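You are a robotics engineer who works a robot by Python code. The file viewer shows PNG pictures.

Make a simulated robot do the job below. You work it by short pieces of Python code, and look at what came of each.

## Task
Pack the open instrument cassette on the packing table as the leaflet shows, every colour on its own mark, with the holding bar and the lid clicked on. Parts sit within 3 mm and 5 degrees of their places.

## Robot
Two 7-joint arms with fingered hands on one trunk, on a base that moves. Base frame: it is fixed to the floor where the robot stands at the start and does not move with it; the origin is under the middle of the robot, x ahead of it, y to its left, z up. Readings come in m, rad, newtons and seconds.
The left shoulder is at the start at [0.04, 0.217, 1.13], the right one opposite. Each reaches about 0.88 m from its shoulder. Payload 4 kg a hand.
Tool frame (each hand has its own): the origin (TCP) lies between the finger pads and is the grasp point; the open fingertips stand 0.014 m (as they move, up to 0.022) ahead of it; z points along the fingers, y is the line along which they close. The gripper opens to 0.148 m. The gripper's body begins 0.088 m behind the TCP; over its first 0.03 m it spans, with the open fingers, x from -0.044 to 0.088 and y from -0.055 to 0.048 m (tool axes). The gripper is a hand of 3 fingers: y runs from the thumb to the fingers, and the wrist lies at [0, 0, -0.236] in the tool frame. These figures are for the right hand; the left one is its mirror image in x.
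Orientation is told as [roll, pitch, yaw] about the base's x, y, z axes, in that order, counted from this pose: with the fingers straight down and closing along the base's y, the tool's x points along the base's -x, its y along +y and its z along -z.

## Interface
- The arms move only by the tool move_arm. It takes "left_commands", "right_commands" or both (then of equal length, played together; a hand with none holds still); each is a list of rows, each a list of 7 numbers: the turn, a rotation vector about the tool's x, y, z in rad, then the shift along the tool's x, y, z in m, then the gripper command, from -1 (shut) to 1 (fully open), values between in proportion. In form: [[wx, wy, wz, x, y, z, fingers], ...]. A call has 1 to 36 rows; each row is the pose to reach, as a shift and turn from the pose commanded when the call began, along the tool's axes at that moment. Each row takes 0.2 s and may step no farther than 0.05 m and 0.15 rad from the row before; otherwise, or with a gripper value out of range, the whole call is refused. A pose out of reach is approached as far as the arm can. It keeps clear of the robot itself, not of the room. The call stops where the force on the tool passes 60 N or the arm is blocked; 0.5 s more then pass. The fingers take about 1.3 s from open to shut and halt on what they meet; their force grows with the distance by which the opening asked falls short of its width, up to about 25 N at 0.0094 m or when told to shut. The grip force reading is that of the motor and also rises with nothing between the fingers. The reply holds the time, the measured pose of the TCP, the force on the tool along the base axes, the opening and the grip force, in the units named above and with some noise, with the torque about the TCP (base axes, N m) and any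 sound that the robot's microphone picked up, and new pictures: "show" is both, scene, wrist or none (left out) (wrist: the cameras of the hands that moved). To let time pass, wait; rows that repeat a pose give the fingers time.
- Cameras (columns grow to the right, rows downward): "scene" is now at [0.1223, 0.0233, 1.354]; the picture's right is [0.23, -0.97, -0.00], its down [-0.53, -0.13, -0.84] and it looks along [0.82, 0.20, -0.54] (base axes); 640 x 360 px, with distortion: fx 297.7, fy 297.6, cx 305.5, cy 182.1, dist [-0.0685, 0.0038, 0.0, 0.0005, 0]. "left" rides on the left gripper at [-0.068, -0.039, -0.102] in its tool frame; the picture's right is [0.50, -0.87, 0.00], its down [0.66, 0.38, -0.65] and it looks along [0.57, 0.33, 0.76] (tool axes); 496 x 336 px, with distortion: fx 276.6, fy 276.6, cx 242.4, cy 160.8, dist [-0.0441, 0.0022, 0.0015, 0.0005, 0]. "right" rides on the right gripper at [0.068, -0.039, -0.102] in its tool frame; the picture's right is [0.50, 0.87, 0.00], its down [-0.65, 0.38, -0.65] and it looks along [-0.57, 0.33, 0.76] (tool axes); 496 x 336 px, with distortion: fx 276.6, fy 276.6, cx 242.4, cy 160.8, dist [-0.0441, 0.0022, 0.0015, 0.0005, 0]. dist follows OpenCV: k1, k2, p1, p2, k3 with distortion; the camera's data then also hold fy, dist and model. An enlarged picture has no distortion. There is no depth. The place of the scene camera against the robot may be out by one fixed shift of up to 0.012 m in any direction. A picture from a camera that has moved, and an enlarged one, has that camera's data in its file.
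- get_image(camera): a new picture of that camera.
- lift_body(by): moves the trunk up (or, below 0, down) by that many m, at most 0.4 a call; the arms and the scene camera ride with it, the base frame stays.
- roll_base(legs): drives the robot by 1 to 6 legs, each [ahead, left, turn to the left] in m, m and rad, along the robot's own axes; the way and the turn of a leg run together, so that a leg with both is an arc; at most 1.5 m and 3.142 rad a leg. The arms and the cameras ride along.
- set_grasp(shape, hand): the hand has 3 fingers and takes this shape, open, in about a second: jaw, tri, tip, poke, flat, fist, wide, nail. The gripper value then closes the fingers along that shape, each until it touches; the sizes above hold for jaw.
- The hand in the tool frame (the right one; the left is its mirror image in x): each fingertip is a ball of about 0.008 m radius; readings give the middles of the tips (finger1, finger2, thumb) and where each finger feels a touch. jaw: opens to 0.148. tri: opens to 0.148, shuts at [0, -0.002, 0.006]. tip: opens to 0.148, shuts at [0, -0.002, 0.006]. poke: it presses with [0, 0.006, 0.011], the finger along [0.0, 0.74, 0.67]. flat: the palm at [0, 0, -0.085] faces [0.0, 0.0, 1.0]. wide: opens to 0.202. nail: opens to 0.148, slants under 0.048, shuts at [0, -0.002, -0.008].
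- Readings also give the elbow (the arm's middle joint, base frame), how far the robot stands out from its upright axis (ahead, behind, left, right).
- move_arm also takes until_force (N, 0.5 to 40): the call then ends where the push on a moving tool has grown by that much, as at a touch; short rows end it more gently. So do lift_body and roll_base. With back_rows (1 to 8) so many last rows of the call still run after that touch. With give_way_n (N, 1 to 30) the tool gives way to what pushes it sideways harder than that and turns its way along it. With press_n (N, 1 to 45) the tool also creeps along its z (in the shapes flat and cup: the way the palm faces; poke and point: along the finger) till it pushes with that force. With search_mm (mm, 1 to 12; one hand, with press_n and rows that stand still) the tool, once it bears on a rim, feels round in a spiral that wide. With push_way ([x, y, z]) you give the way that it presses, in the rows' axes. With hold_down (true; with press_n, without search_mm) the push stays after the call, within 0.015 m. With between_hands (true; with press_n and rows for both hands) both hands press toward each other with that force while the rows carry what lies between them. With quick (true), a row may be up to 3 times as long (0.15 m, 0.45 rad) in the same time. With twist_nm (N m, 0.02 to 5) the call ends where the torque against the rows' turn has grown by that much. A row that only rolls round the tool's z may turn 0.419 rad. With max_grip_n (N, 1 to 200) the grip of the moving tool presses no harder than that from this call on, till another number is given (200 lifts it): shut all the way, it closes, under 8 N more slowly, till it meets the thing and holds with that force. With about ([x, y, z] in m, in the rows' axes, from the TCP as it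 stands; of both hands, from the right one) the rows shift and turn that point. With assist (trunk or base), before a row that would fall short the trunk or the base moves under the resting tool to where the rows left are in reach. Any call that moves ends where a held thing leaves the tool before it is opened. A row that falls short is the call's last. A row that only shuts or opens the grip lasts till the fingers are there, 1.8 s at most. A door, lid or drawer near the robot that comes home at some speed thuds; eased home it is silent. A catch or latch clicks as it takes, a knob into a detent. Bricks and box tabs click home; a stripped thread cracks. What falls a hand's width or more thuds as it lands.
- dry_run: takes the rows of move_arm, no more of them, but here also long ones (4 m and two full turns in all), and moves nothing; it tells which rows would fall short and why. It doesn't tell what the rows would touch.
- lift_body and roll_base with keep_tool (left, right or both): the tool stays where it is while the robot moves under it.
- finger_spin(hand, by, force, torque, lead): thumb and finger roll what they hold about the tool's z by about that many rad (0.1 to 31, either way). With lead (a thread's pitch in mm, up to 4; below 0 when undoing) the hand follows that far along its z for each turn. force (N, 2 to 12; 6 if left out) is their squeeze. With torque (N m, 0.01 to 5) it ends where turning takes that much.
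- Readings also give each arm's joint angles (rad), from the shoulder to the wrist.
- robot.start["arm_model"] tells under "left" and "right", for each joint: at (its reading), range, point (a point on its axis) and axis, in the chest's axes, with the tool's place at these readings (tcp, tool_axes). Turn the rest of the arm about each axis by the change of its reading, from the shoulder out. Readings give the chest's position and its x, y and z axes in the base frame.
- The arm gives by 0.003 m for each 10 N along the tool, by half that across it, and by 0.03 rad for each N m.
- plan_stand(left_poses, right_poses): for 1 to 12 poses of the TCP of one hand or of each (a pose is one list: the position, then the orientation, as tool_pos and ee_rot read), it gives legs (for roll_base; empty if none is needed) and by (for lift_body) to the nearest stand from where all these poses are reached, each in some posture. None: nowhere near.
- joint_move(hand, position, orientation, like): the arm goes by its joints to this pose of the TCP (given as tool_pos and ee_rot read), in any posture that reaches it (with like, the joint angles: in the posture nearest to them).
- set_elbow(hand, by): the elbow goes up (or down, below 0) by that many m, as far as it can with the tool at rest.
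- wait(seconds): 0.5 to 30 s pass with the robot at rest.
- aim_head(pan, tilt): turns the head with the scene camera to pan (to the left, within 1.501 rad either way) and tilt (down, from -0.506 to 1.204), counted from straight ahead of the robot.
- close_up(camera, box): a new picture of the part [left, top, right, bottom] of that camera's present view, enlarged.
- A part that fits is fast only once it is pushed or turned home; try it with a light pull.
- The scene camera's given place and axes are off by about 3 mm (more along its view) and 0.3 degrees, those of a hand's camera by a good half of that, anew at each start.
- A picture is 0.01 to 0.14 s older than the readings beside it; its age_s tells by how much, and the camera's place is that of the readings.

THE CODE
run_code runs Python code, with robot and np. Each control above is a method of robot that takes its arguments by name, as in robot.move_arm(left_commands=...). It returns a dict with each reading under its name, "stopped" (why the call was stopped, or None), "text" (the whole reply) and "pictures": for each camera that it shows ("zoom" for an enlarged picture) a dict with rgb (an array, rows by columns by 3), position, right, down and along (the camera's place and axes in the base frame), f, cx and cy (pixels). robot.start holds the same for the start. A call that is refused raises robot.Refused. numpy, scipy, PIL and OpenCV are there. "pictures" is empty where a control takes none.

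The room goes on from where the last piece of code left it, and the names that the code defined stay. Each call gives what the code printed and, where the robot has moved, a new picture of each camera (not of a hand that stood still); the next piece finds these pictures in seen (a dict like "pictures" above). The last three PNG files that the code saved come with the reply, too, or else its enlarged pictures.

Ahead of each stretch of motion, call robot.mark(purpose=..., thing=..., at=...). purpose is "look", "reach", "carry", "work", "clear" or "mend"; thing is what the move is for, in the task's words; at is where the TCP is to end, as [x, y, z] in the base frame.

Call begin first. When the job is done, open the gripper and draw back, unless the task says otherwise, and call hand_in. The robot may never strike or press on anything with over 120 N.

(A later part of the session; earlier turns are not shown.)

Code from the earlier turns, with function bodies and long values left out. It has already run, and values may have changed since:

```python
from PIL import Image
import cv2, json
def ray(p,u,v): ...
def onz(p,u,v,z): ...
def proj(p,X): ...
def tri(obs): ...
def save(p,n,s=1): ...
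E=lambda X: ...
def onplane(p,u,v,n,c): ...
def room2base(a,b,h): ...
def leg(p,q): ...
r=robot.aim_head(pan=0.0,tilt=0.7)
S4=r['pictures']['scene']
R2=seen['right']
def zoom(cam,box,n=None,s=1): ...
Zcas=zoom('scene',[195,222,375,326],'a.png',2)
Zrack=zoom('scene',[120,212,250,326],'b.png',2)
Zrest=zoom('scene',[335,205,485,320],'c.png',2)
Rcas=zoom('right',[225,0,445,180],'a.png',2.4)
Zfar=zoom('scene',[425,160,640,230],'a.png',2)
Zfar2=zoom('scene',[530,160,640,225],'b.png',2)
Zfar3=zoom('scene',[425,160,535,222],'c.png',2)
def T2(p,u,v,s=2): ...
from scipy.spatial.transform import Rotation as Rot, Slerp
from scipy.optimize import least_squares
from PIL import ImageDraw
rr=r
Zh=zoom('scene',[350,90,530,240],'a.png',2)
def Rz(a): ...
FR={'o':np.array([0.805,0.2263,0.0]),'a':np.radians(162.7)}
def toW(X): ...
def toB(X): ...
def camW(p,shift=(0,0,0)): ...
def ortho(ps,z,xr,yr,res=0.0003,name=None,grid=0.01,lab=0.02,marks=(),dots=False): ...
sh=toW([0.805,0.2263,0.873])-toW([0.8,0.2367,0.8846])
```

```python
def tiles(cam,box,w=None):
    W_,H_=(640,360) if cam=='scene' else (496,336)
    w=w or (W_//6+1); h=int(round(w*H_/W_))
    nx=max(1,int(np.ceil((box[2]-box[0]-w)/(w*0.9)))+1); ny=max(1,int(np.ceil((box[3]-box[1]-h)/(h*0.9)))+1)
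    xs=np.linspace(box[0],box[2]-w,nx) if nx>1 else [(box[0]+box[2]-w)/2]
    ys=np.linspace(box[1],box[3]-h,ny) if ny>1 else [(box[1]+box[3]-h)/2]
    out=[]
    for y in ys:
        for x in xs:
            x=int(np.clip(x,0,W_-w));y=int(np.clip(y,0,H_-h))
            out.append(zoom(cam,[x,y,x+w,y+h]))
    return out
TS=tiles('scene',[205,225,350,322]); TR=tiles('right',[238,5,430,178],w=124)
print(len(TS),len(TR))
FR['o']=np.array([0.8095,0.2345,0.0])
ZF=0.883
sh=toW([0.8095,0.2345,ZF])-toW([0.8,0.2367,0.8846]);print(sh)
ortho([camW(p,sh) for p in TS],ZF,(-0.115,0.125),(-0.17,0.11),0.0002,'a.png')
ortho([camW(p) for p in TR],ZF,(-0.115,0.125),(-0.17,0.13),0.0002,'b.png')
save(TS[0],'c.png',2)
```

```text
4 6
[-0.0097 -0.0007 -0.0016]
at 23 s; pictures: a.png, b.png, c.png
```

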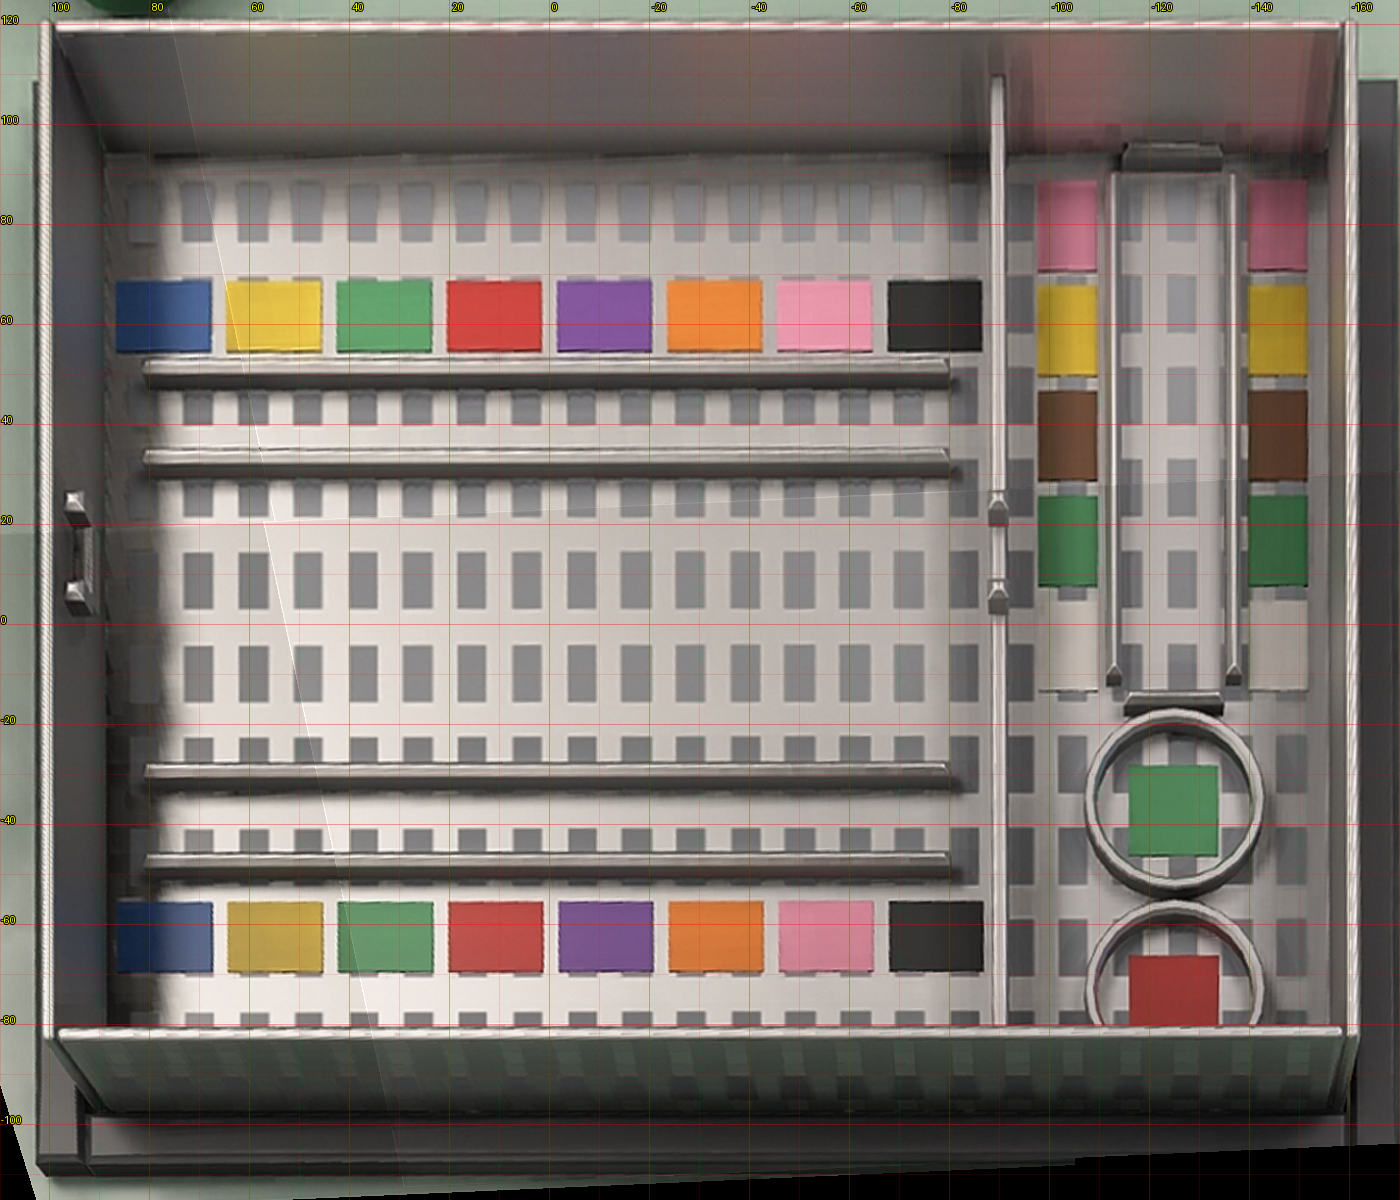

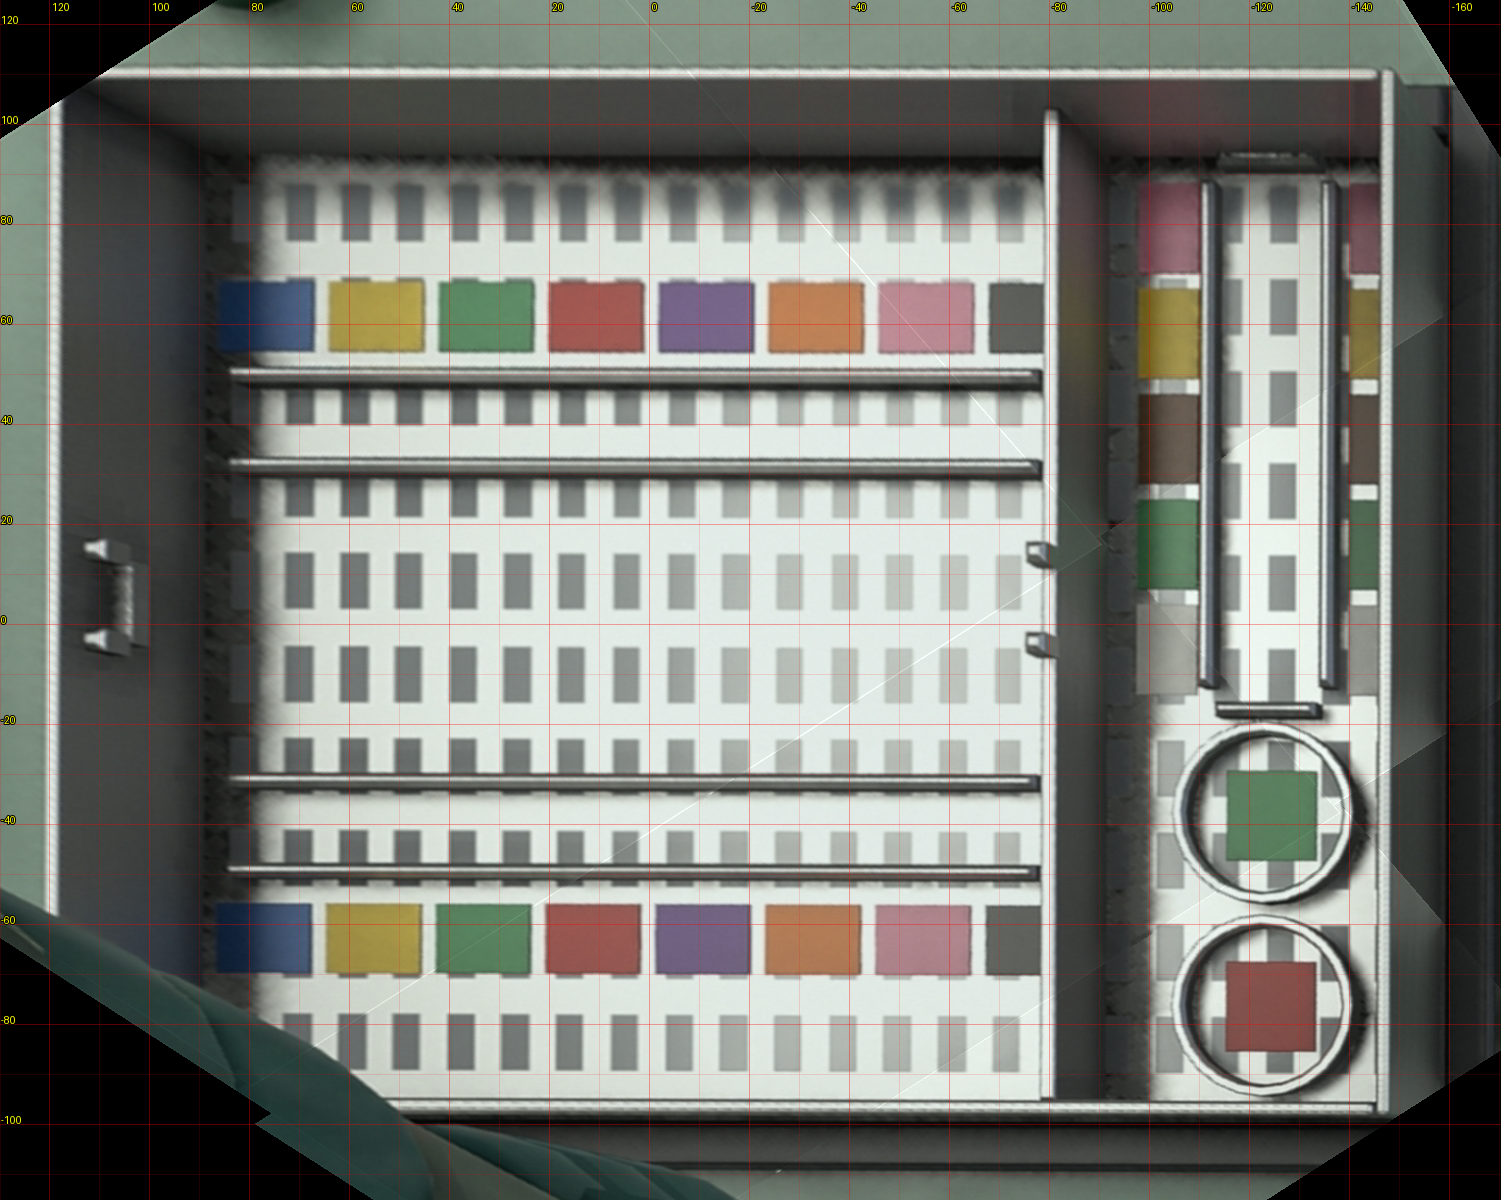

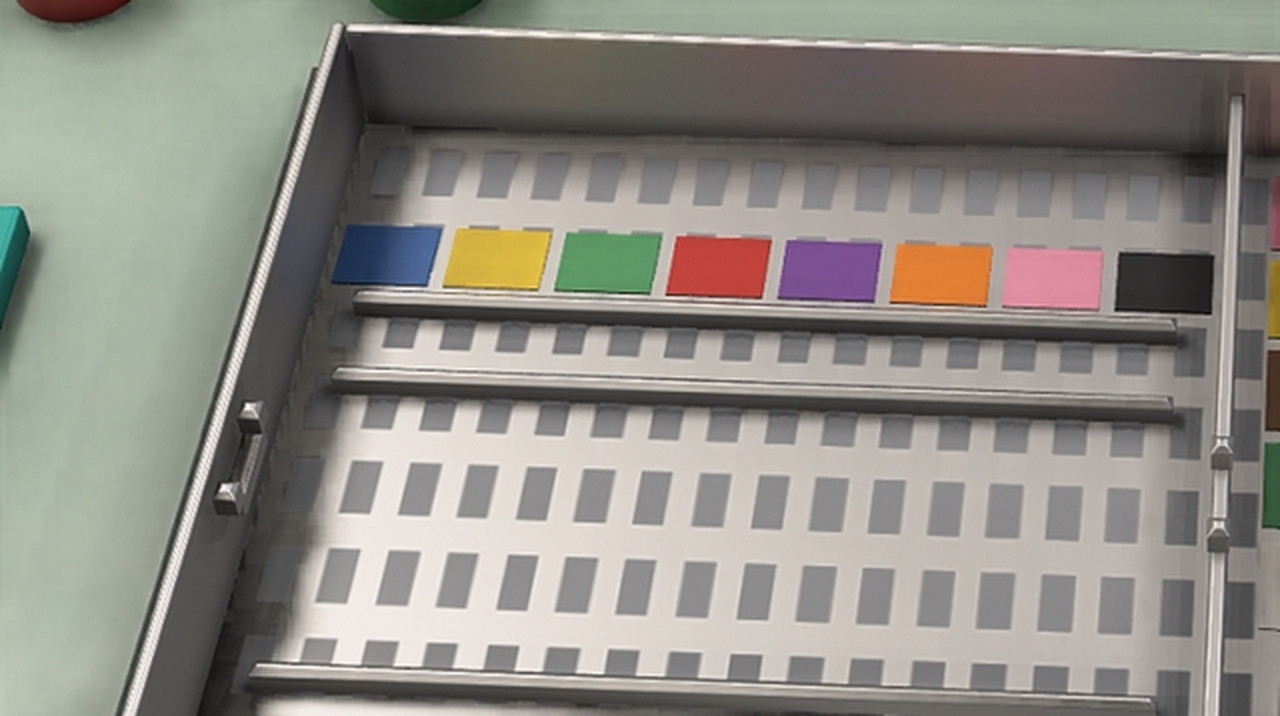

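```python
from scipy.ndimage import map_coordinates
COL=dict(blue=(60,90,150),yellow=(225,195,55),green=(80,150,90),red=(200,55,50),purple=(130,80,160),orange=(240,130,50),pink=(235,145,170),brown=(105,65,45))
ORDER=['blue','yellow','green','red','purple','orange','pink','black']
MARKS=[(sx*0.062,0.077-0.022*i,0.007,0.0095,c) for sx in(1,-1) for i,c in enumerate(ORDER[:7])]
MARKS+=[(x,y,0.009,0.006,c) for x,c in zip((0.0795,0.0585,0.0375,0.0165),('pink','yellow','brown','green')) for y in(-0.1035,-0.1455)]
MARKS+=[(-0.0375,-0.1245,0.009,0.009,'green'),(-0.0755,-0.1245,0.009,0.009,'red')]
def chroma(a):
    a=np.array(a,float); y=a.mean(-1,keepdims=True); return a-y,y
def rays(p,uv):
    uv=np.array(uv,float).reshape(-1,2)
    if 'dist' in p and p['dist'] is not None and np.any(p['dist']):
        K=np.array([[p['f'],0,p['cx']],[0,p.get('fy',p['f']),p['cy']],[0,0,1]])
        q=cv2.undistortPoints(uv[:,None,:],K,np.array(p['dist'],float))[:,0]
    else: q=np.stack([(uv[:,0]-p['cx'])/p['f'],(uv[:,1]-p['cy'])/p.get('fy',p['f'])],1)
    return q[:,:1]*p['right']+q[:,1:]*p['down']+p['along']
def adj(p,x):
    q=dict(p);R=Rot.from_rotvec(x[3:6]).as_matrix();q['position']=p['position']+x[:3]
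    for k in('right','down','along'): q[k]=R@p[k]
    return q
def edges(p,w,marks=None,z=None):
    z=ZF if z is None else z
    out=[];h_,w_=p['rgb'].shape[:2];img=p['rgb'].astype(float);s=np.linspace(-w,w,41)
    for mx,my,hx,hy,c in (marks or MARKS):
        cv,_=chroma(COL[c]);cv=cv/np.linalg.norm(cv)
        for ax,sg in((0,1),(0,-1),(1,1),(1,-1)):
            for t in np.linspace(-.75,.75,6):
                P=np.zeros((41,3));P[:,2]=z
                if ax==0:P[:,0]=mx+sg*(hx+s);P[:,1]=my+t*hy;e=mx+sg*hx
                else:P[:,1]=my+sg*(hy+s);P[:,0]=mx+t*hx;e=my+sg*hy
                if (P[0]-p['position'])@p['along']<0.02: continue
                uv=proj(p,P)
                if uv.min()<1 or uv[:,0].max()>w_-2 or uv[:,1].max()>h_-2: continue
                a=np.stack([map_coordinates(img[...,k],[uv[:,1],uv[:,0]],order=1) for k in range(3)],1)
                ch,y=chroma(a);g=ch@cv
                gi=g[:5].mean();ci=ch[:5].mean(0)
                if gi<14 or gi/np.linalg.norm(ci)<0.9: continue
                k=np.argmax(g<gi*0.5)
                if k<5 or k>35: continue
                if np.linalg.norm(ch[k:k+12],axis=1).min()>0.3*gi+4: continue
                f=(g[k-1]-gi*.5)/(g[k-1]-g[k]);out.append((uv[k-1]*(1-f)+uv[k]*f,ax,e,sg))
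    return out
def fitcam(ps,sp=0.01,sr=0.01,ws=(0.004,0.002,0.0015),x0=None,marks=None,verbose=True):
    if isinstance(ps,dict): ps=[ps]
    x=np.zeros(7) if x0 is None else np.r_[x0[:6],0]
    for w in ws:
        D=[];AX=[];EE=[];SG=[];O=[]
        for p in ps:
            ed=edges(adj(p,x),w,marks)
            if not ed: continue
            D.append(rays(p,[e[0] for e in ed]));AX+=[e[1] for e in ed];EE+=[e[2] for e in ed];SG+=[e[3] for e in ed];O+=[p['position']]*len(ed)
        if len(AX)<8: print('too few edges');return None,None
        D=np.vstack(D);AX=np.array(AX);EE=np.array(EE);SG=np.array(SG);O=np.array(O)
        def res(x):
            d=Rot.from_rotvec(x[3:6]).apply(D);o=O+x[:3];P=o+d*((ZF-o[:,2])/d[:,2])[:,None]
            return P[np.arange(len(P)),AX]-EE-SG*x[6]
        sc=max(w/8,0.00012)
        def f(x):
            r_=res(x)/sc; return np.r_[np.sign(r_)*np.sqrt(np.log1p(r_**2)),x[:3]/sp,x[3:6]/sr,x[6]/0.0002]
        x=least_squares(f,x,x_scale=1e-3).x
    r_=res(x);ok=abs(r_)<0.0004
    if verbose: print('edges',len(r_),'inl',ok.sum(),'rms mm %.3f'%(1e3*r_[ok].std()),'shift mm',np.round(x[:3]*1e3,2),'rot deg',np.round(np.degrees(x[3:6]),3),'bias %.2f'%(x[6]*1e3))
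    return x,(D[ok],O[ok],AX[ok],EE[ok],SG[ok])
xS,dS=fitcam([camW(p) for p in TS],x0=np.r_[sh,0,0,0])
xR,dR=fitcam([camW(p) for p in TR])
for p in TS[:1]+TR[:1]: print(p['position'],p['along'],p.get('age_s'))
print(S4['position'],R2['position'])
```

```text
edges 893 inl 890 rms mm 0.113 shift mm [-9.37 -0.98 -2.65] rot deg [ 0.124 -0.007 -0.141] bias 0.01
edges 1125 inl 1105 rms mm 0.146 shift mm [-0.29 -1.9  -4.25] rot deg [ 0.402 -0.259  0.118] bias -0.06
[1.1699 0.2276 1.4416] [-0.7368  0.1945 -0.6476] 0.027
[0.9883 0.4745 1.2813] [-0.6284 -0.1723 -0.7586] 0.026
[1.1699 0.2276 1.4416] [0.9883 0.4745 1.2813]
at 23 s; pictures: none, as the robot has not moved
```

```python
def permark(ps,x):
    rows=[]
    for m in MARKS:
        o=[[],[],[],[]]
        for p in ps:
            q=adj(p,x)
            for uv,ax,e,sg in edges(q,0.0015,[m]):
                P=onz(q,uv[0],uv[1],ZF);o[ax*2+(sg<0)].append(P[ax]-e)
        rows.append([np.median(a)*1e3 if a else np.nan for a in o])
    return np.array(rows)
a=permark([camW(p) for p in TS],xS);b=permark([camW(p) for p in TR],xR)
for m,u,v in zip(MARKS,a,b): print('%7s %6.1f %6.1f'%(m[4],m[0]*1e3,m[1]*1e3),np.round(u,2),np.round(v,2))
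```

```text
blue   62.0   77.0 [0.17 0.2  0.01 0.08] [0.1  0.28 0.18 0.12]
 yellow   62.0   55.0 [ 0.13  0.01  0.12 -0.07] [0.06 0.16 0.01 0.02]
  green   62.0   33.0 [ 0.01  0.02 -0.04  0.02] [ 0.09 -0.02  0.17 -0.09]
    red   62.0   11.0 [ 0.02 -0.11  0.04 -0.06] [-0.16  0.07 -0.11  0.05]
 purple   62.0  -11.0 [-0.12 -0.08 -0.08  0.03] [-0.35  0.1  -0.23  0.11]
 orange   62.0  -33.0 [-0.09 -0.23  0.03 -0.05] [-0.25 -0.07 -0.06  0.03]
   pink   62.0  -55.0 [-0.13 -0.36  0.1  -0.07] [-0.33 -0.11 -0.11  0.05]
   blue  -62.0   77.0 [0.06 0.15 0.03 0.09] [-0.07  0.17 -0.01  0.03]
 yellow  -62.0   55.0 [ 0.16  0.03  0.12 -0.06] [-0.09  0.09 -0.14 -0.03]
  green  -62.0   33.0 [ 0.01  0.04 -0.04 -0.  ] [ 0.    0.    0.06 -0.06]
    red  -62.0   11.0 [ 0.04 -0.05  0.01 -0.07] [-0.2   0.08 -0.15  0.12]
 purple  -62.0  -11.0 [-0.11 -0.04 -0.11  0.05] [-0.3   0.11 -0.25  0.2 ]
 orange  -62.0  -33.0 [-0.05 -0.13  0.01 -0.02] [-0.24 -0.03 -0.08  0.06]
   pink  -62.0  -55.0 [-0.06 -0.18  0.06 -0.03] [-0.32 -0.06 -0.13  0.12]
   pink   79.5 -103.5 [ 0.22 -0.05 -0.   -0.08] [ 0.11  0.18  0.02 -0.3 ]
   pink   79.5 -145.5 [ 0.11 -0.09 -0.07 -0.02] [-0.14  0.11 -0.1    nan]
 yellow   58.5 -103.5 [0.14 0.08 0.01 0.01] [ 0.02  0.16 -0.01 -0.35]
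 yellow   58.5 -145.5 [-0.02 -0.01 -0.08  0.04] [-0.15  0.14 -0.06   nan]
  brown   37.5 -103.5 [ 0.28  0.06  0.2  -0.03] [-0.09  0.28 -0.09 -0.28]
  brown   37.5 -145.5 [ 0.09 -0.02 -0.08 -0.01] [nan nan nan nan]
  green   16.5 -103.5 [ 0.11  0.14 -0.03  0.11] [ 0.12  0.14  0.06 -0.4 ]
  green   16.5 -145.5 [-0.04  0.06 -0.12  0.13] [ 0.14 -0.07  0.11   nan]
  green  -37.5 -124.5 [ 0.13  0.2  -0.08  0.12] [0.12 0.14 0.11 0.07]
    red  -75.5 -124.5 [0.23  nan 0.   0.06] [ 0.03  0.39 -0.07  0.31]
at 23 s; pictures: none, as the robot has not moved
```

```python
MARKS=[m if m[1]>-0.09 else (m[0]+0.0004,)+m[1:] for m in MARKS]
xS,dS=fitcam([camW(p) for p in TS],x0=np.r_[sh,0,0,0])
xR,dR=fitcam([camW(p) for p in TR])
TS2=tiles('scene',[138,210,250,322]); TR2=tiles('right',[315,130,420,215])
SS=[adj(camW(p),xS) for p in [S4]+TS+TS2]; RR=[adj(camW(p),xR) for p in [R2]+TR+TR2]
ortho(SS,0.896,(-0.12,0.16),(0.06,0.28),0.0002,'a.png')
ortho(RR,0.896,(-0.02,0.16),(0.06,0.28),0.0002,'b.png')
save(zoom('scene',[120,265,227,325]),'c.png',2)
print(SS[0]['position'],RR[0]['position'])
```

```text
edges 891 inl 890 rms mm 0.086 shift mm [-9.41  0.69 -2.24] rot deg [-0.053 -0.01  -0.134] bias 0.01
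edges 1124 inl 1107 rms mm 0.114 shift mm [ 1.26 -1.76 -3.29] rot deg [ 0.325 -0.107  0.219] bias -0.07
[-0.3556 -0.0999  1.4394] [-0.0981 -0.2841  1.278 ]
at 23 s; pictures: a.png, b.png, c.png
```

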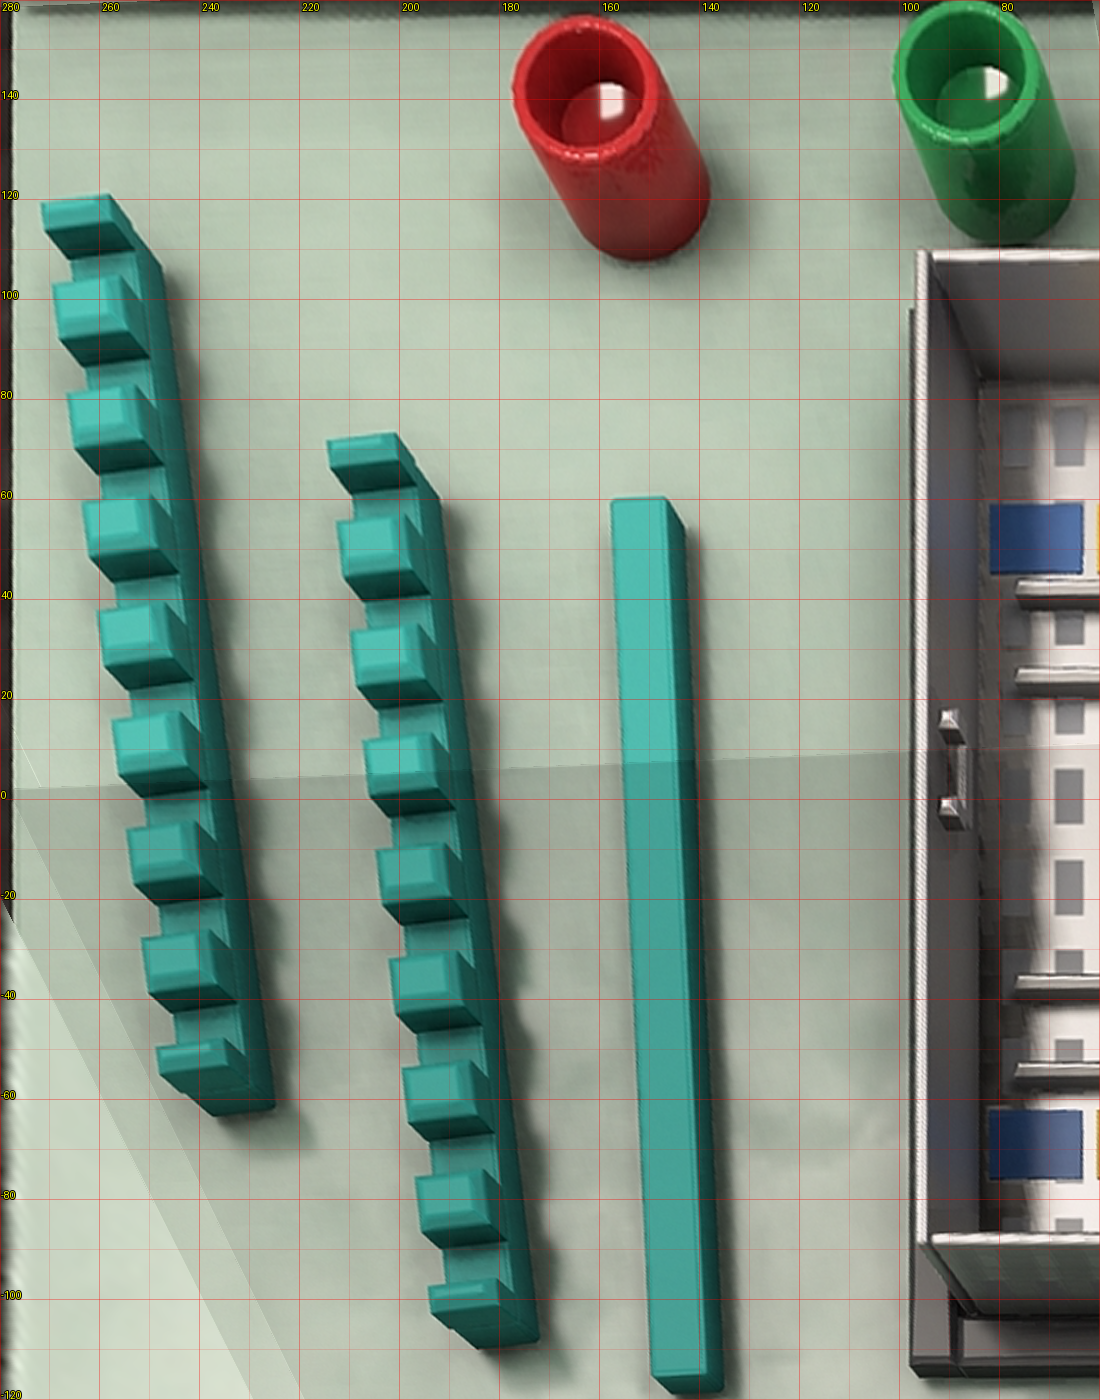

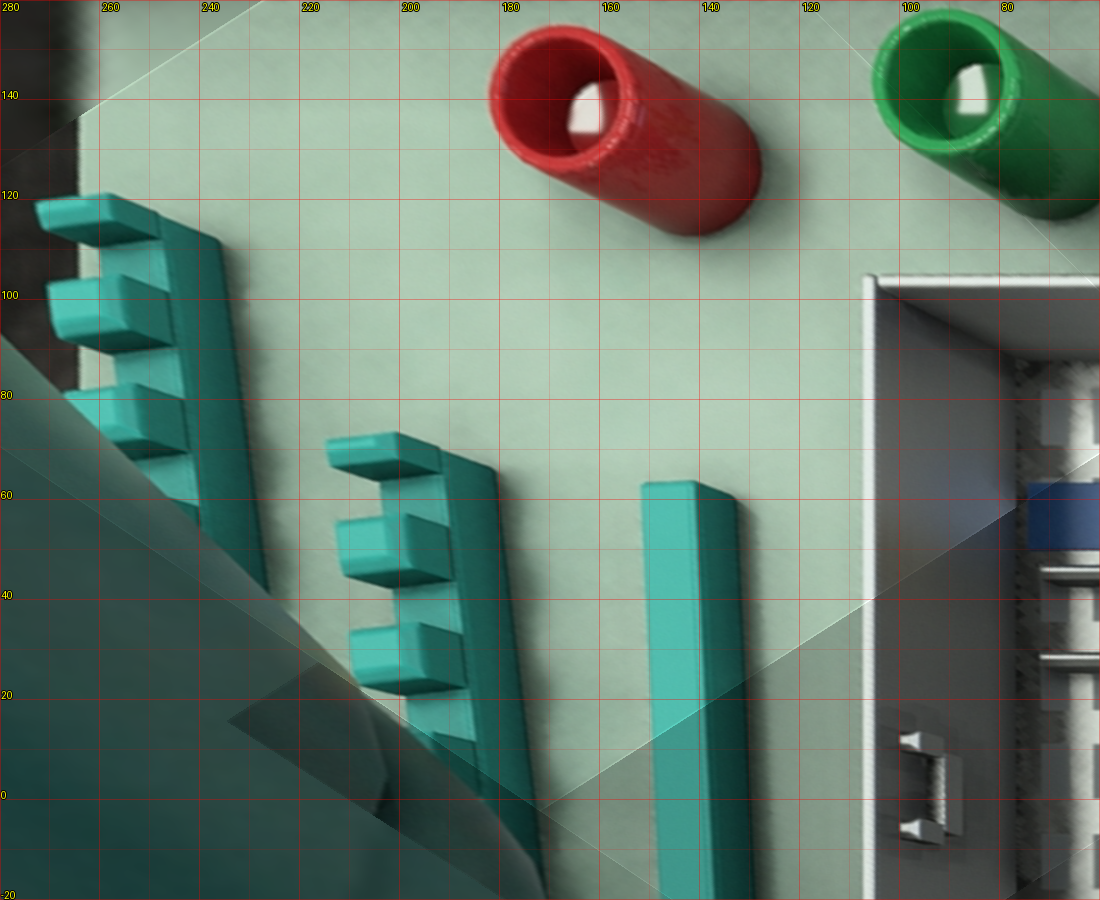

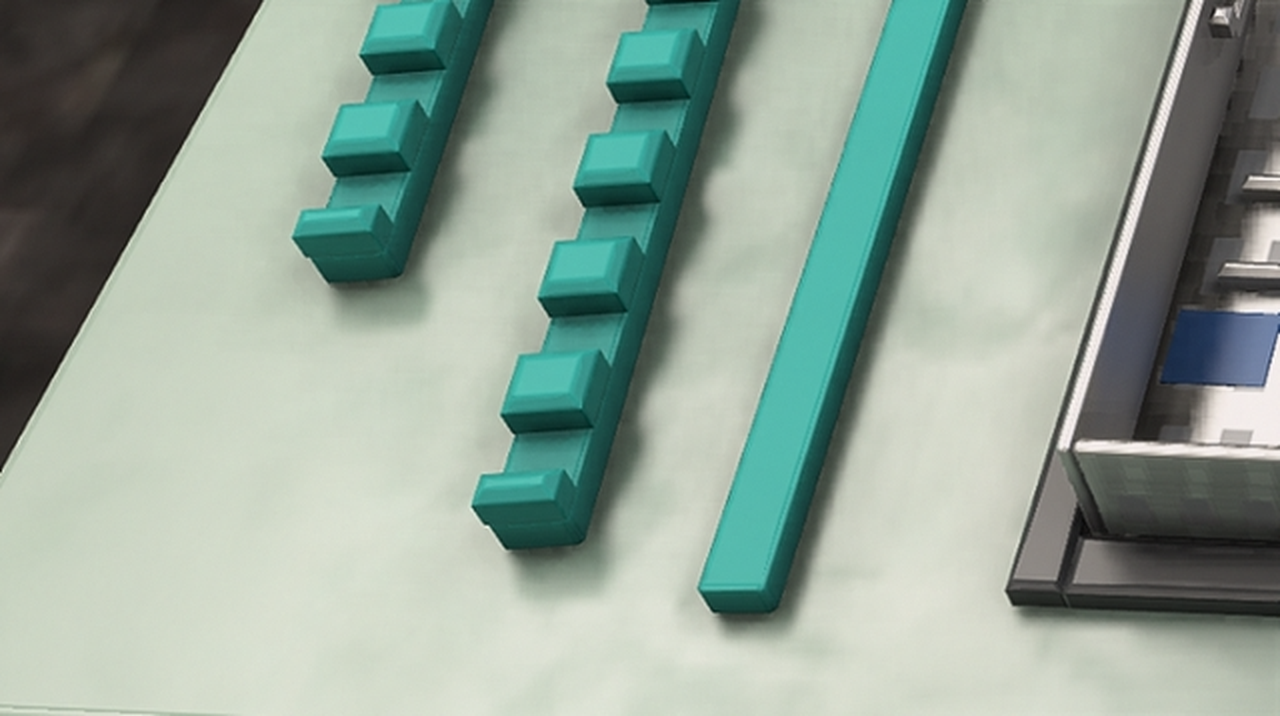

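```python
def triO(obs):
    A=np.zeros((3,3));b=np.zeros(3);rs=[]
    for c,P in obs:
        d=np.array(P,float)-c;d/=np.linalg.norm(d);M=np.eye(3)-np.outer(d,d);A+=M;b+=M@c;rs.append((c,M))
    X=np.linalg.solve(A,b);return X,round(1e3*max(float(np.linalg.norm(M@(X-c))) for c,M in rs),2)
def op(u,v,z,x1,y1,res): return np.array([x1-(v+.5)*res,y1-(u+.5)*res,z])
def atz(c,P,z): return c+(P-c)*(z-c[2])/(P[2]-c[2])
cS=SS[0]['position'];cR=RR[0]['position']
o_=lambda u,v:op(u,v,0.896,0.16,0.28,0.0002)
for n,a,b in [('rack shoulder',(397,433),(397,432)),('rack bottom',(441,497),(497,469)),('rack2 shoulder',(109,194),(109,193)),('rack2 bottom',(163,266),(221,240)),('notch floor',(431,566),(452,551)),('bar top',(668,497),(695,481)),('bar bot',(686,528),(737,497)),('red top',(585,88),(561,98)),('green top',(966,72),(946,81)),('rim',(922,251),(869,277)),('post',(950,716),(914,741))]:
    print(n,triO([(cS,o_(*a)),(cR,o_(*b))]))
for n,a in [('r1 far',(357,545)),('r1 near',(440,1193)),('r2 far',(80,305)),('r2 near',(168,957))]:
    print(n,atz(cS,o_(*a),0.898))
```

```text
rack shoulder (array([0.0735, 0.2006, 0.8958]), 0.07)
rack bottom (array([0.0732, 0.2006, 0.8795]), 0.02)
rack2 shoulder (array([0.1213, 0.2583, 0.8958]), 0.06)
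rack2 bottom (array([0.1208, 0.2579, 0.8796]), 0.12)
notch floor (array([0.0521, 0.1976, 0.8892]), 0.29)
bar top (array([0.0672, 0.1503, 0.8875]), 0.13)
bar bot (array([0.0671, 0.1503, 0.8794]), 0.28)
red top (array([0.136 , 0.1596, 0.9029]), 0.0)
green top (array([0.1397, 0.0846, 0.9023]), 0.0)
rim (array([0.096 , 0.0897, 0.912 ]), 0.01)
post (array([0.0085, 0.0857, 0.9076]), 0.2)
r1 far [0.0494 0.2074 0.898 ]
r1 near [-0.0797  0.1908  0.898 ]
r2 far [0.0972 0.2626 0.898 ]
r2 near [-0.0327  0.245   0.898 ]
at 23 s; pictures: none, as the robot has not moved
```

```python
RREF=np.diag([-1.,1,-1])
ST={'r':rr}
GR={'left':1.0,'right':1.0}
def keep(r):
    if 'left_tool_pos' in r: ST['r']=r
    return r
def poseB(h,r=None):
    r=r or ST['r'];return np.array(r[h+'_tool_pos'],float),Rot.from_euler('xyz',r[h+'_ee_rot']).as_matrix()@RREF
def poseW(h,r=None):
    p,R=poseB(h,r);return toW(p),Rz(FR['a']).T@R
def ori(yaw,roll=0,pitch=0): return Rot.from_euler('xyz',[roll,pitch,yaw],degrees=True).as_matrix()@RREF
def eul(R): return Rot.from_matrix(R@RREF).as_euler('xyz',degrees=True)
def gv(w): return float(np.clip(w/0.074-1,-1,1))
def dense(h,wps,rad=0.04,start=None):
    p0,R0=start or poseW(h);g0=GR[h]
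    P=[p0];Rs=[R0];G=[g0]
    for w in wps:
        P.append(np.array(w[0],float));Rs.append(w[1] if len(w)>1 and w[1] is not None else Rs[-1]);G.append(w[2] if len(w)>2 and w[2] is not None else G[-1])
    n=len(P)-1;t=np.linspace(0,n,n*200+1);P=np.array(P)
    L=np.linalg.norm(np.diff(P,axis=0),axis=1)
    pos=np.stack([np.interp(t,np.arange(n+1),P[:,k]) for k in range(3)],1)
    for i in range(1,n):
        if min(L[i-1],L[i])<1e-4: continue
        a=min(0.5,rad/L[i-1]);b=min(0.5,rad/L[i]);m=(t>=i-a)&(t<=i+b)
        s=np.where(t[m]<i,(t[m]-(i-a))/a/2,0.5+(t[m]-i)/b/2)[:,None]
        pos[m]=(1-s)**2*(P[i]+(P[i-1]-P[i])*a)+2*s*(1-s)*P[i]+s**2*(P[i]+(P[i+1]-P[i])*b)
    rot=Slerp(np.arange(n+1),Rot.from_matrix(np.array(Rs)))(t);g=np.interp(t,np.arange(n+1),G)
    return pos,rot,g,p0,R0
def mkrows(h,wps,v=0.04,w=0.135,n=None,rad=0.04,ease=True,start=None):
    pos,rot,g,p0,R0=dense(h,wps,rad,start)
    ds=np.maximum.reduce([np.linalg.norm(np.diff(pos,axis=0),axis=1)/v,(rot[:-1].inv()*rot[1:]).magnitude()/w,abs(np.diff(g))/0.3])+1e-9
    S=np.r_[0,np.cumsum(ds)]
    def prof(N):
        k=np.arange(1,N+1);sp=np.minimum(1,np.minimum(k/2.5,(N+1-k)/3.0)) if ease else np.ones(N);return sp
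    N=1
    while prof(N).sum()<S[-1]-1e-6:N+=1
    N=max(N,n or 0);sp=prof(N);s=np.cumsum(sp)/sp.sum()*S[-1]
    idx=np.interp(s,S,np.arange(len(S)));rows=[]
    rots=Slerp(np.arange(len(S)),rot)(np.clip(idx,0,len(S)-1))
    for i,Rr in zip(idx,rots):
        p=np.array([np.interp(i,np.arange(len(S)),pos[:,k]) for k in range(3)])
        rows.append([float(a) for a in np.r_[Rot.from_matrix(R0.T@Rr.as_matrix()).as_rotvec(),R0.T@(p-p0),np.interp(i,np.arange(len(S)),g)]])
    return rows
def show(r,hs):
    print('t',r['time_s'],'stopped:',r['stopped'])
    for h in hs:
        p,R=poseW(h,r);print(' ',h,'W mm',np.round(p*1e3,1),'rpy',np.round(eul(R),2),'F',np.round(np.array(r[h+'_wrist_force'])@Rz(FR['a']),1),'w',r[h+'_width'],'grip',r[h+'_finger_force'],'q',r[h+'_joint angles'])
        print('    tips',r[h+'_fingertips'])
    known=('time_s','left_tool_pos','left_ee_rot','left_wrist','left_width','left_finger_f','left_shape','left_fingertips','left_joint','left_elbow','right_tool_pos','right_ee_rot','right_wrist','right_width','right_finger_f','right_shape','right_fingertips','right_joint','right_elbow','trunk travel','robot x','stands out','chest','head pan')
    for l in r['text'].split('\n'):
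        if l.strip() and not l.startswith(known): print('  |',l)
def go(left=None,right=None,hold=0,v=0.04,w=0.135,n=None,rad=0.04,ease=True,quiet=False,**kw):
    W_={k:x for k,x in(('left',left),('right',right)) if x is not None}
    N=max(len(mkrows(h,x,v,w,n,rad,ease)) for h,x in W_.items())
    rows={h:mkrows(h,x,v,w,N,rad,ease) for h,x in W_.items()}
    for h in rows: rows[h]+= [rows[h][-1]]*hold
    r=keep(robot.move_arm(**{h+'_commands':x for h,x in rows.items()},**kw))
    for h in rows: GR[h]=rows[h][-1][6]
    if not quiet: show(r,W_)
    return r
def dry(left=None,right=None):
    W_={k:x for k,x in(('left',left),('right',right)) if x is not None}
    N=max(len(mkrows(h,x)) for h,x in W_.items())
    r=robot.dry_run(**{h+'_commands':mkrows(h,x,n=N) for h,x in W_.items()});print(N,r['text']);return r
def mark(purpose,thing,atW): robot.mark(purpose=purpose,thing=thing,at=[float(a) for a in toB(atW)])
ZT=0.8795
rk1=np.array([(0.0494-0.0797)/2,(0.2074+0.1908)/2,0]);ya1=7.33
rk2=np.array([(0.0972-0.0327)/2,(0.2626+0.245)/2,0]);ya2=7.7
R=ori(ya1);pg=rk1+R@np.array([0,0.005,0])+[0,0,ZT+0.0195]
print(poseW('left')[0],pg)
wp=[(pg+[0,0,0.12],R,gv(0.045)),(pg+[0,0,0.05],R)]
dry(left=wp)
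mark('reach','first rack',pg)
r=go(left=wp,rad=0.08)
```

```text
[-0.133   0.0845  1.2441] [-0.0158  0.2041  0.899 ]
11 every row is in reach
left fingertips at the last pose, as now bent (base frame): [[0.689, 0.007, 0.945], [0.829, -0.018, 0.945], [0.78, 0.116, 0.945]]
t 26.4 stopped: None
  left W mm [-18.  203.9 952.1] rpy [0.   0.   7.35] F [-0.3 -0.3 -0.3] w 0.0447 grip 0.0 q [1.513, 0.958, -1.623, 1.918, -2.201, 1.794, -1.084]
    tips [[-0.0261, 0.0147, 0.0064], [0.0258, 0.0153, 0.006], [-0.0001, -0.0299, 0.006]]
  | left joints allow a turn about the tool's z of: [2.094, -4.538]
at 26 s; pictures: scene, left
```

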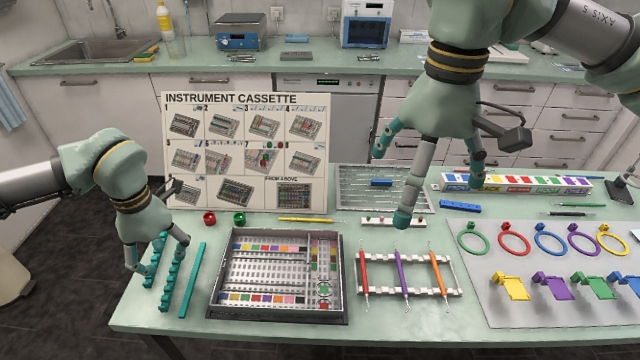

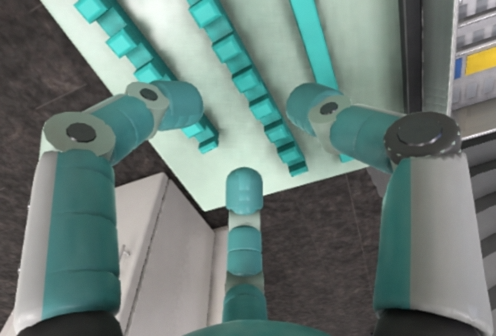

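```python
LOG=[]
def snap(cam,box=None,w=None):
    p=robot.get_image(camera=cam)
    base=p['pictures'][cam];ts=tiles(cam,box,w) if box is not None else []
    return [base]+ts
def boxof(cam,pts,pad=4,x=None):
    p=camW(robot.get_image(camera=cam)['pictures'][cam]); 
    if x is not None:p=adj(p,x)
    uv=proj(p,pts);H_,W_=p['rgb'].shape[:2]
    return [max(0,uv[:,0].min()-pad),max(0,uv[:,1].min()-pad),min(W_,uv[:,0].max()+pad),min(H_,uv[:,1].max()+pad)]
g=robot.get_image(camera='left');print(g.keys(),g['text'])
La=snap('left',[60,0,400,190],w=166)
ortho([camW(p) for p in La],0.896,(-0.12,0.06),(0.12,0.28),0.0002,'a.png')
Sa=snap('scene',[205,225,350,322]);xS2,_=fitcam([camW(p) for p in Sa[1:]],x0=xS)
save(zoom('scene',[105,195,235,300]),'b.png',2)
save(zoom('scene',[160,130,260,215]),'c.png',2)
```

```text
dict_keys(['stopped', 'text', 'taken', 'pictures']) taken
edges 887 inl 886 rms mm 0.086 shift mm [-9.47  0.79 -2.39] rot deg [-0.056 -0.022 -0.134] bias 0.01
at 26 s; pictures: a.png, b.png, c.png
```

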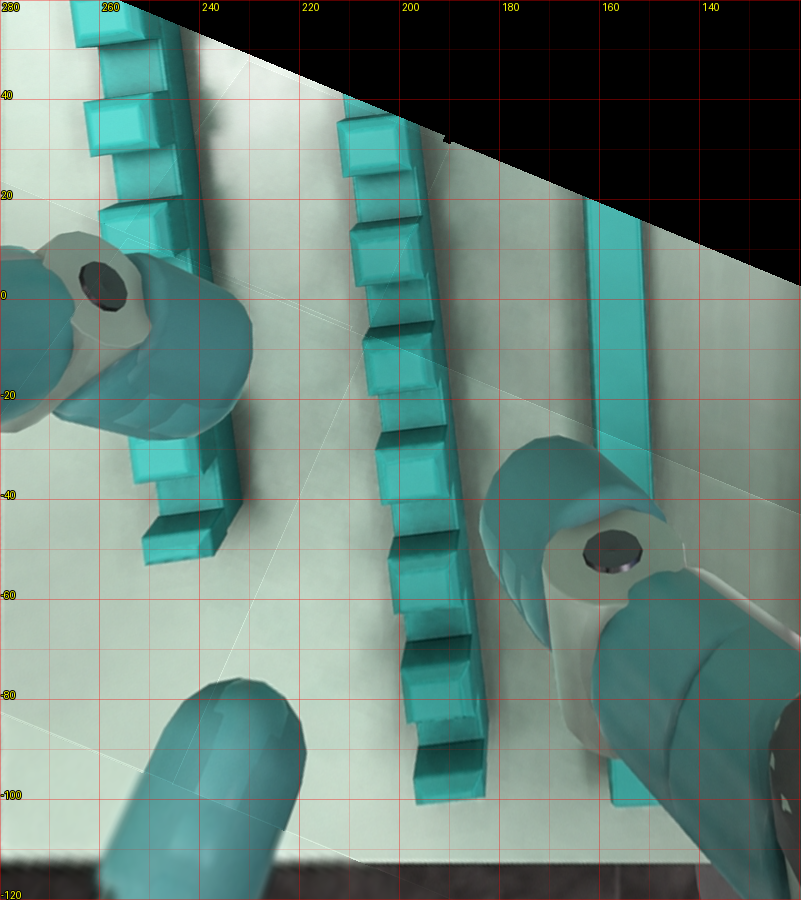

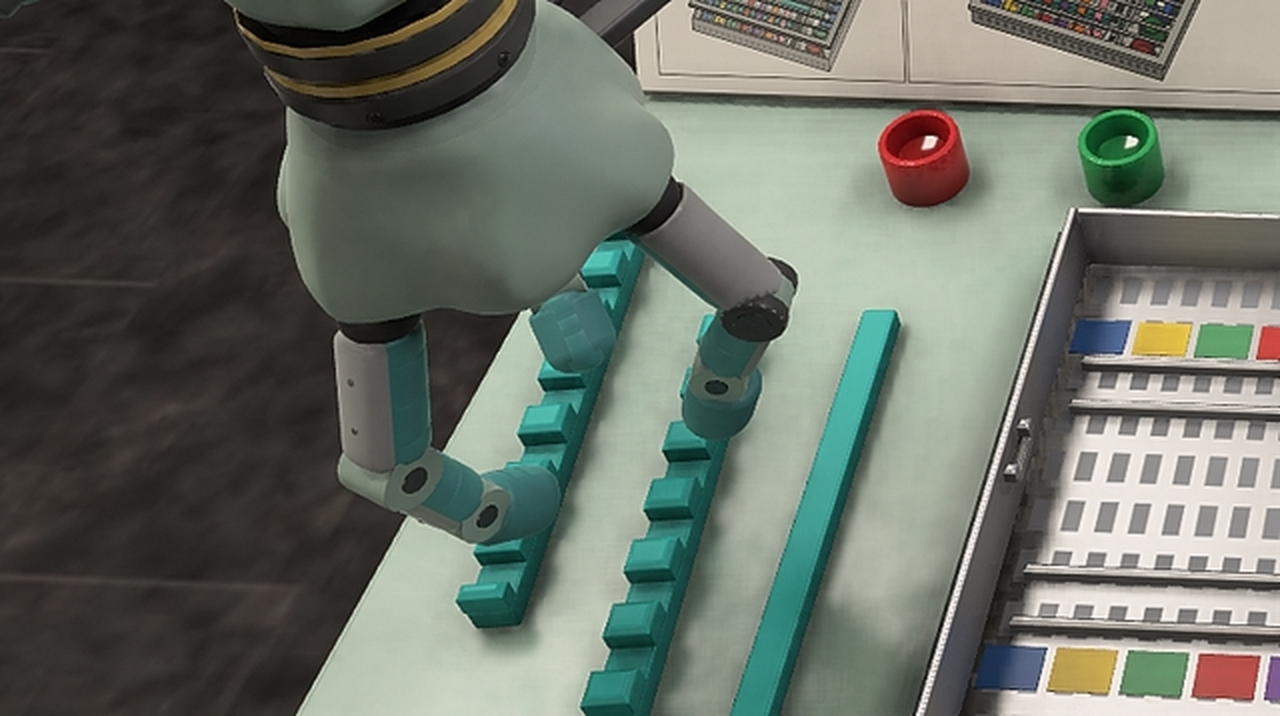

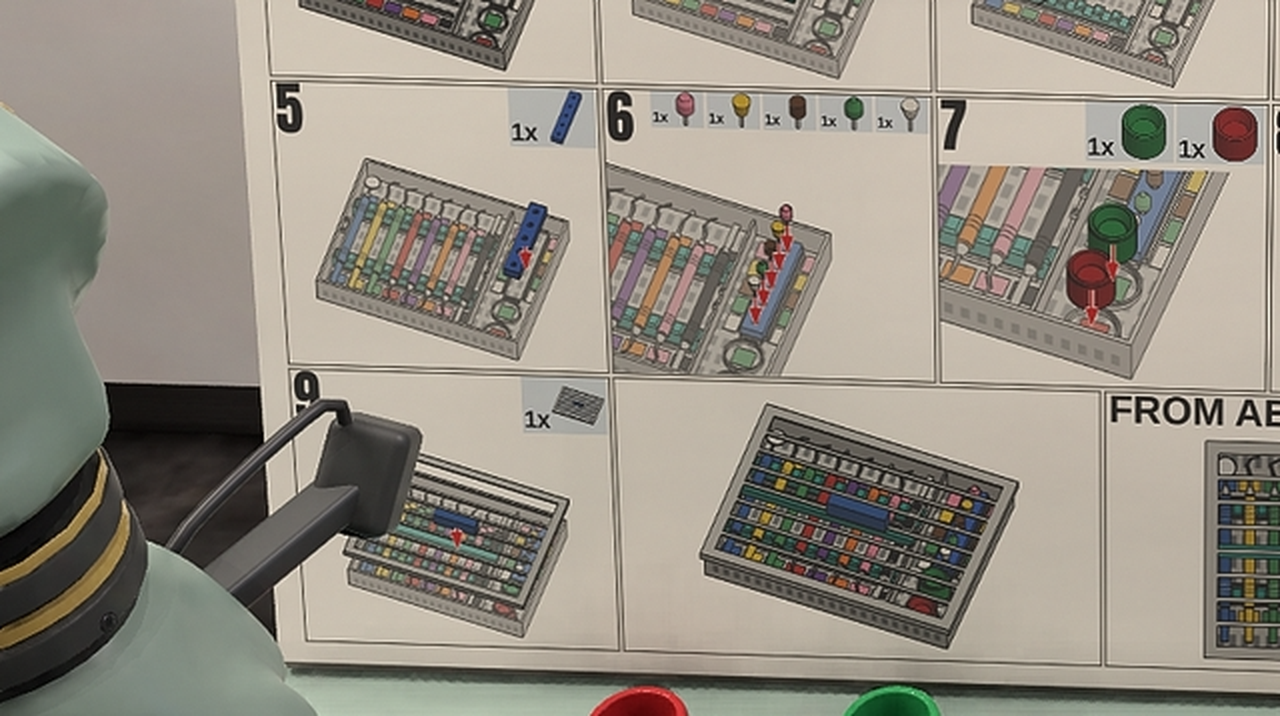

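```python
def tipsW(h,r=None):
    r=r or ST['r'];p,R=poseW(h,r);return np.array(r[h+'_fingertips'])@R.T+p
def overlay(p,name,balls=(),lines=(),s=2,pts=()):
    im=Image.fromarray(p['rgb']);im=im.resize((int(im.width*s),int(im.height*s)),Image.LANCZOS);d=ImageDraw.Draw(im)
    f=lambda X:[tuple(a) for a in (proj(p,X)+.5)*s-.5]
    for c,rad in balls:
        n=c-p['position'];n/=np.linalg.norm(n);a=np.cross(n,[0.3,.5,.1]);a/=np.linalg.norm(a);b=np.cross(n,a);t=np.linspace(0,2*np.pi,40)[:,None]
        d.line(f(c+rad*(np.cos(t)*a+np.sin(t)*b)),fill=(255,0,255))
    for l in lines: d.line(f(np.array(l)),fill=(255,255,0))
    for X in pts:
        u,v=f(X)[0];d.line([(u-5,v),(u+5,v)],fill=(255,0,0));d.line([(u,v-5),(u,v+5)],fill=(255,0,0))
    im.save(name)
tp=tipsW('left');B=[(t,0.008) for t in tp]
overlay(adj(camW(zoom('scene',[105,225,212,285])),xS2),'a.png',B)
overlay(camW(zoom('left',[110,50,380,230])),'b.png',B,s=2.4)
```

```text
at 26 s; pictures: a.png, b.png
```

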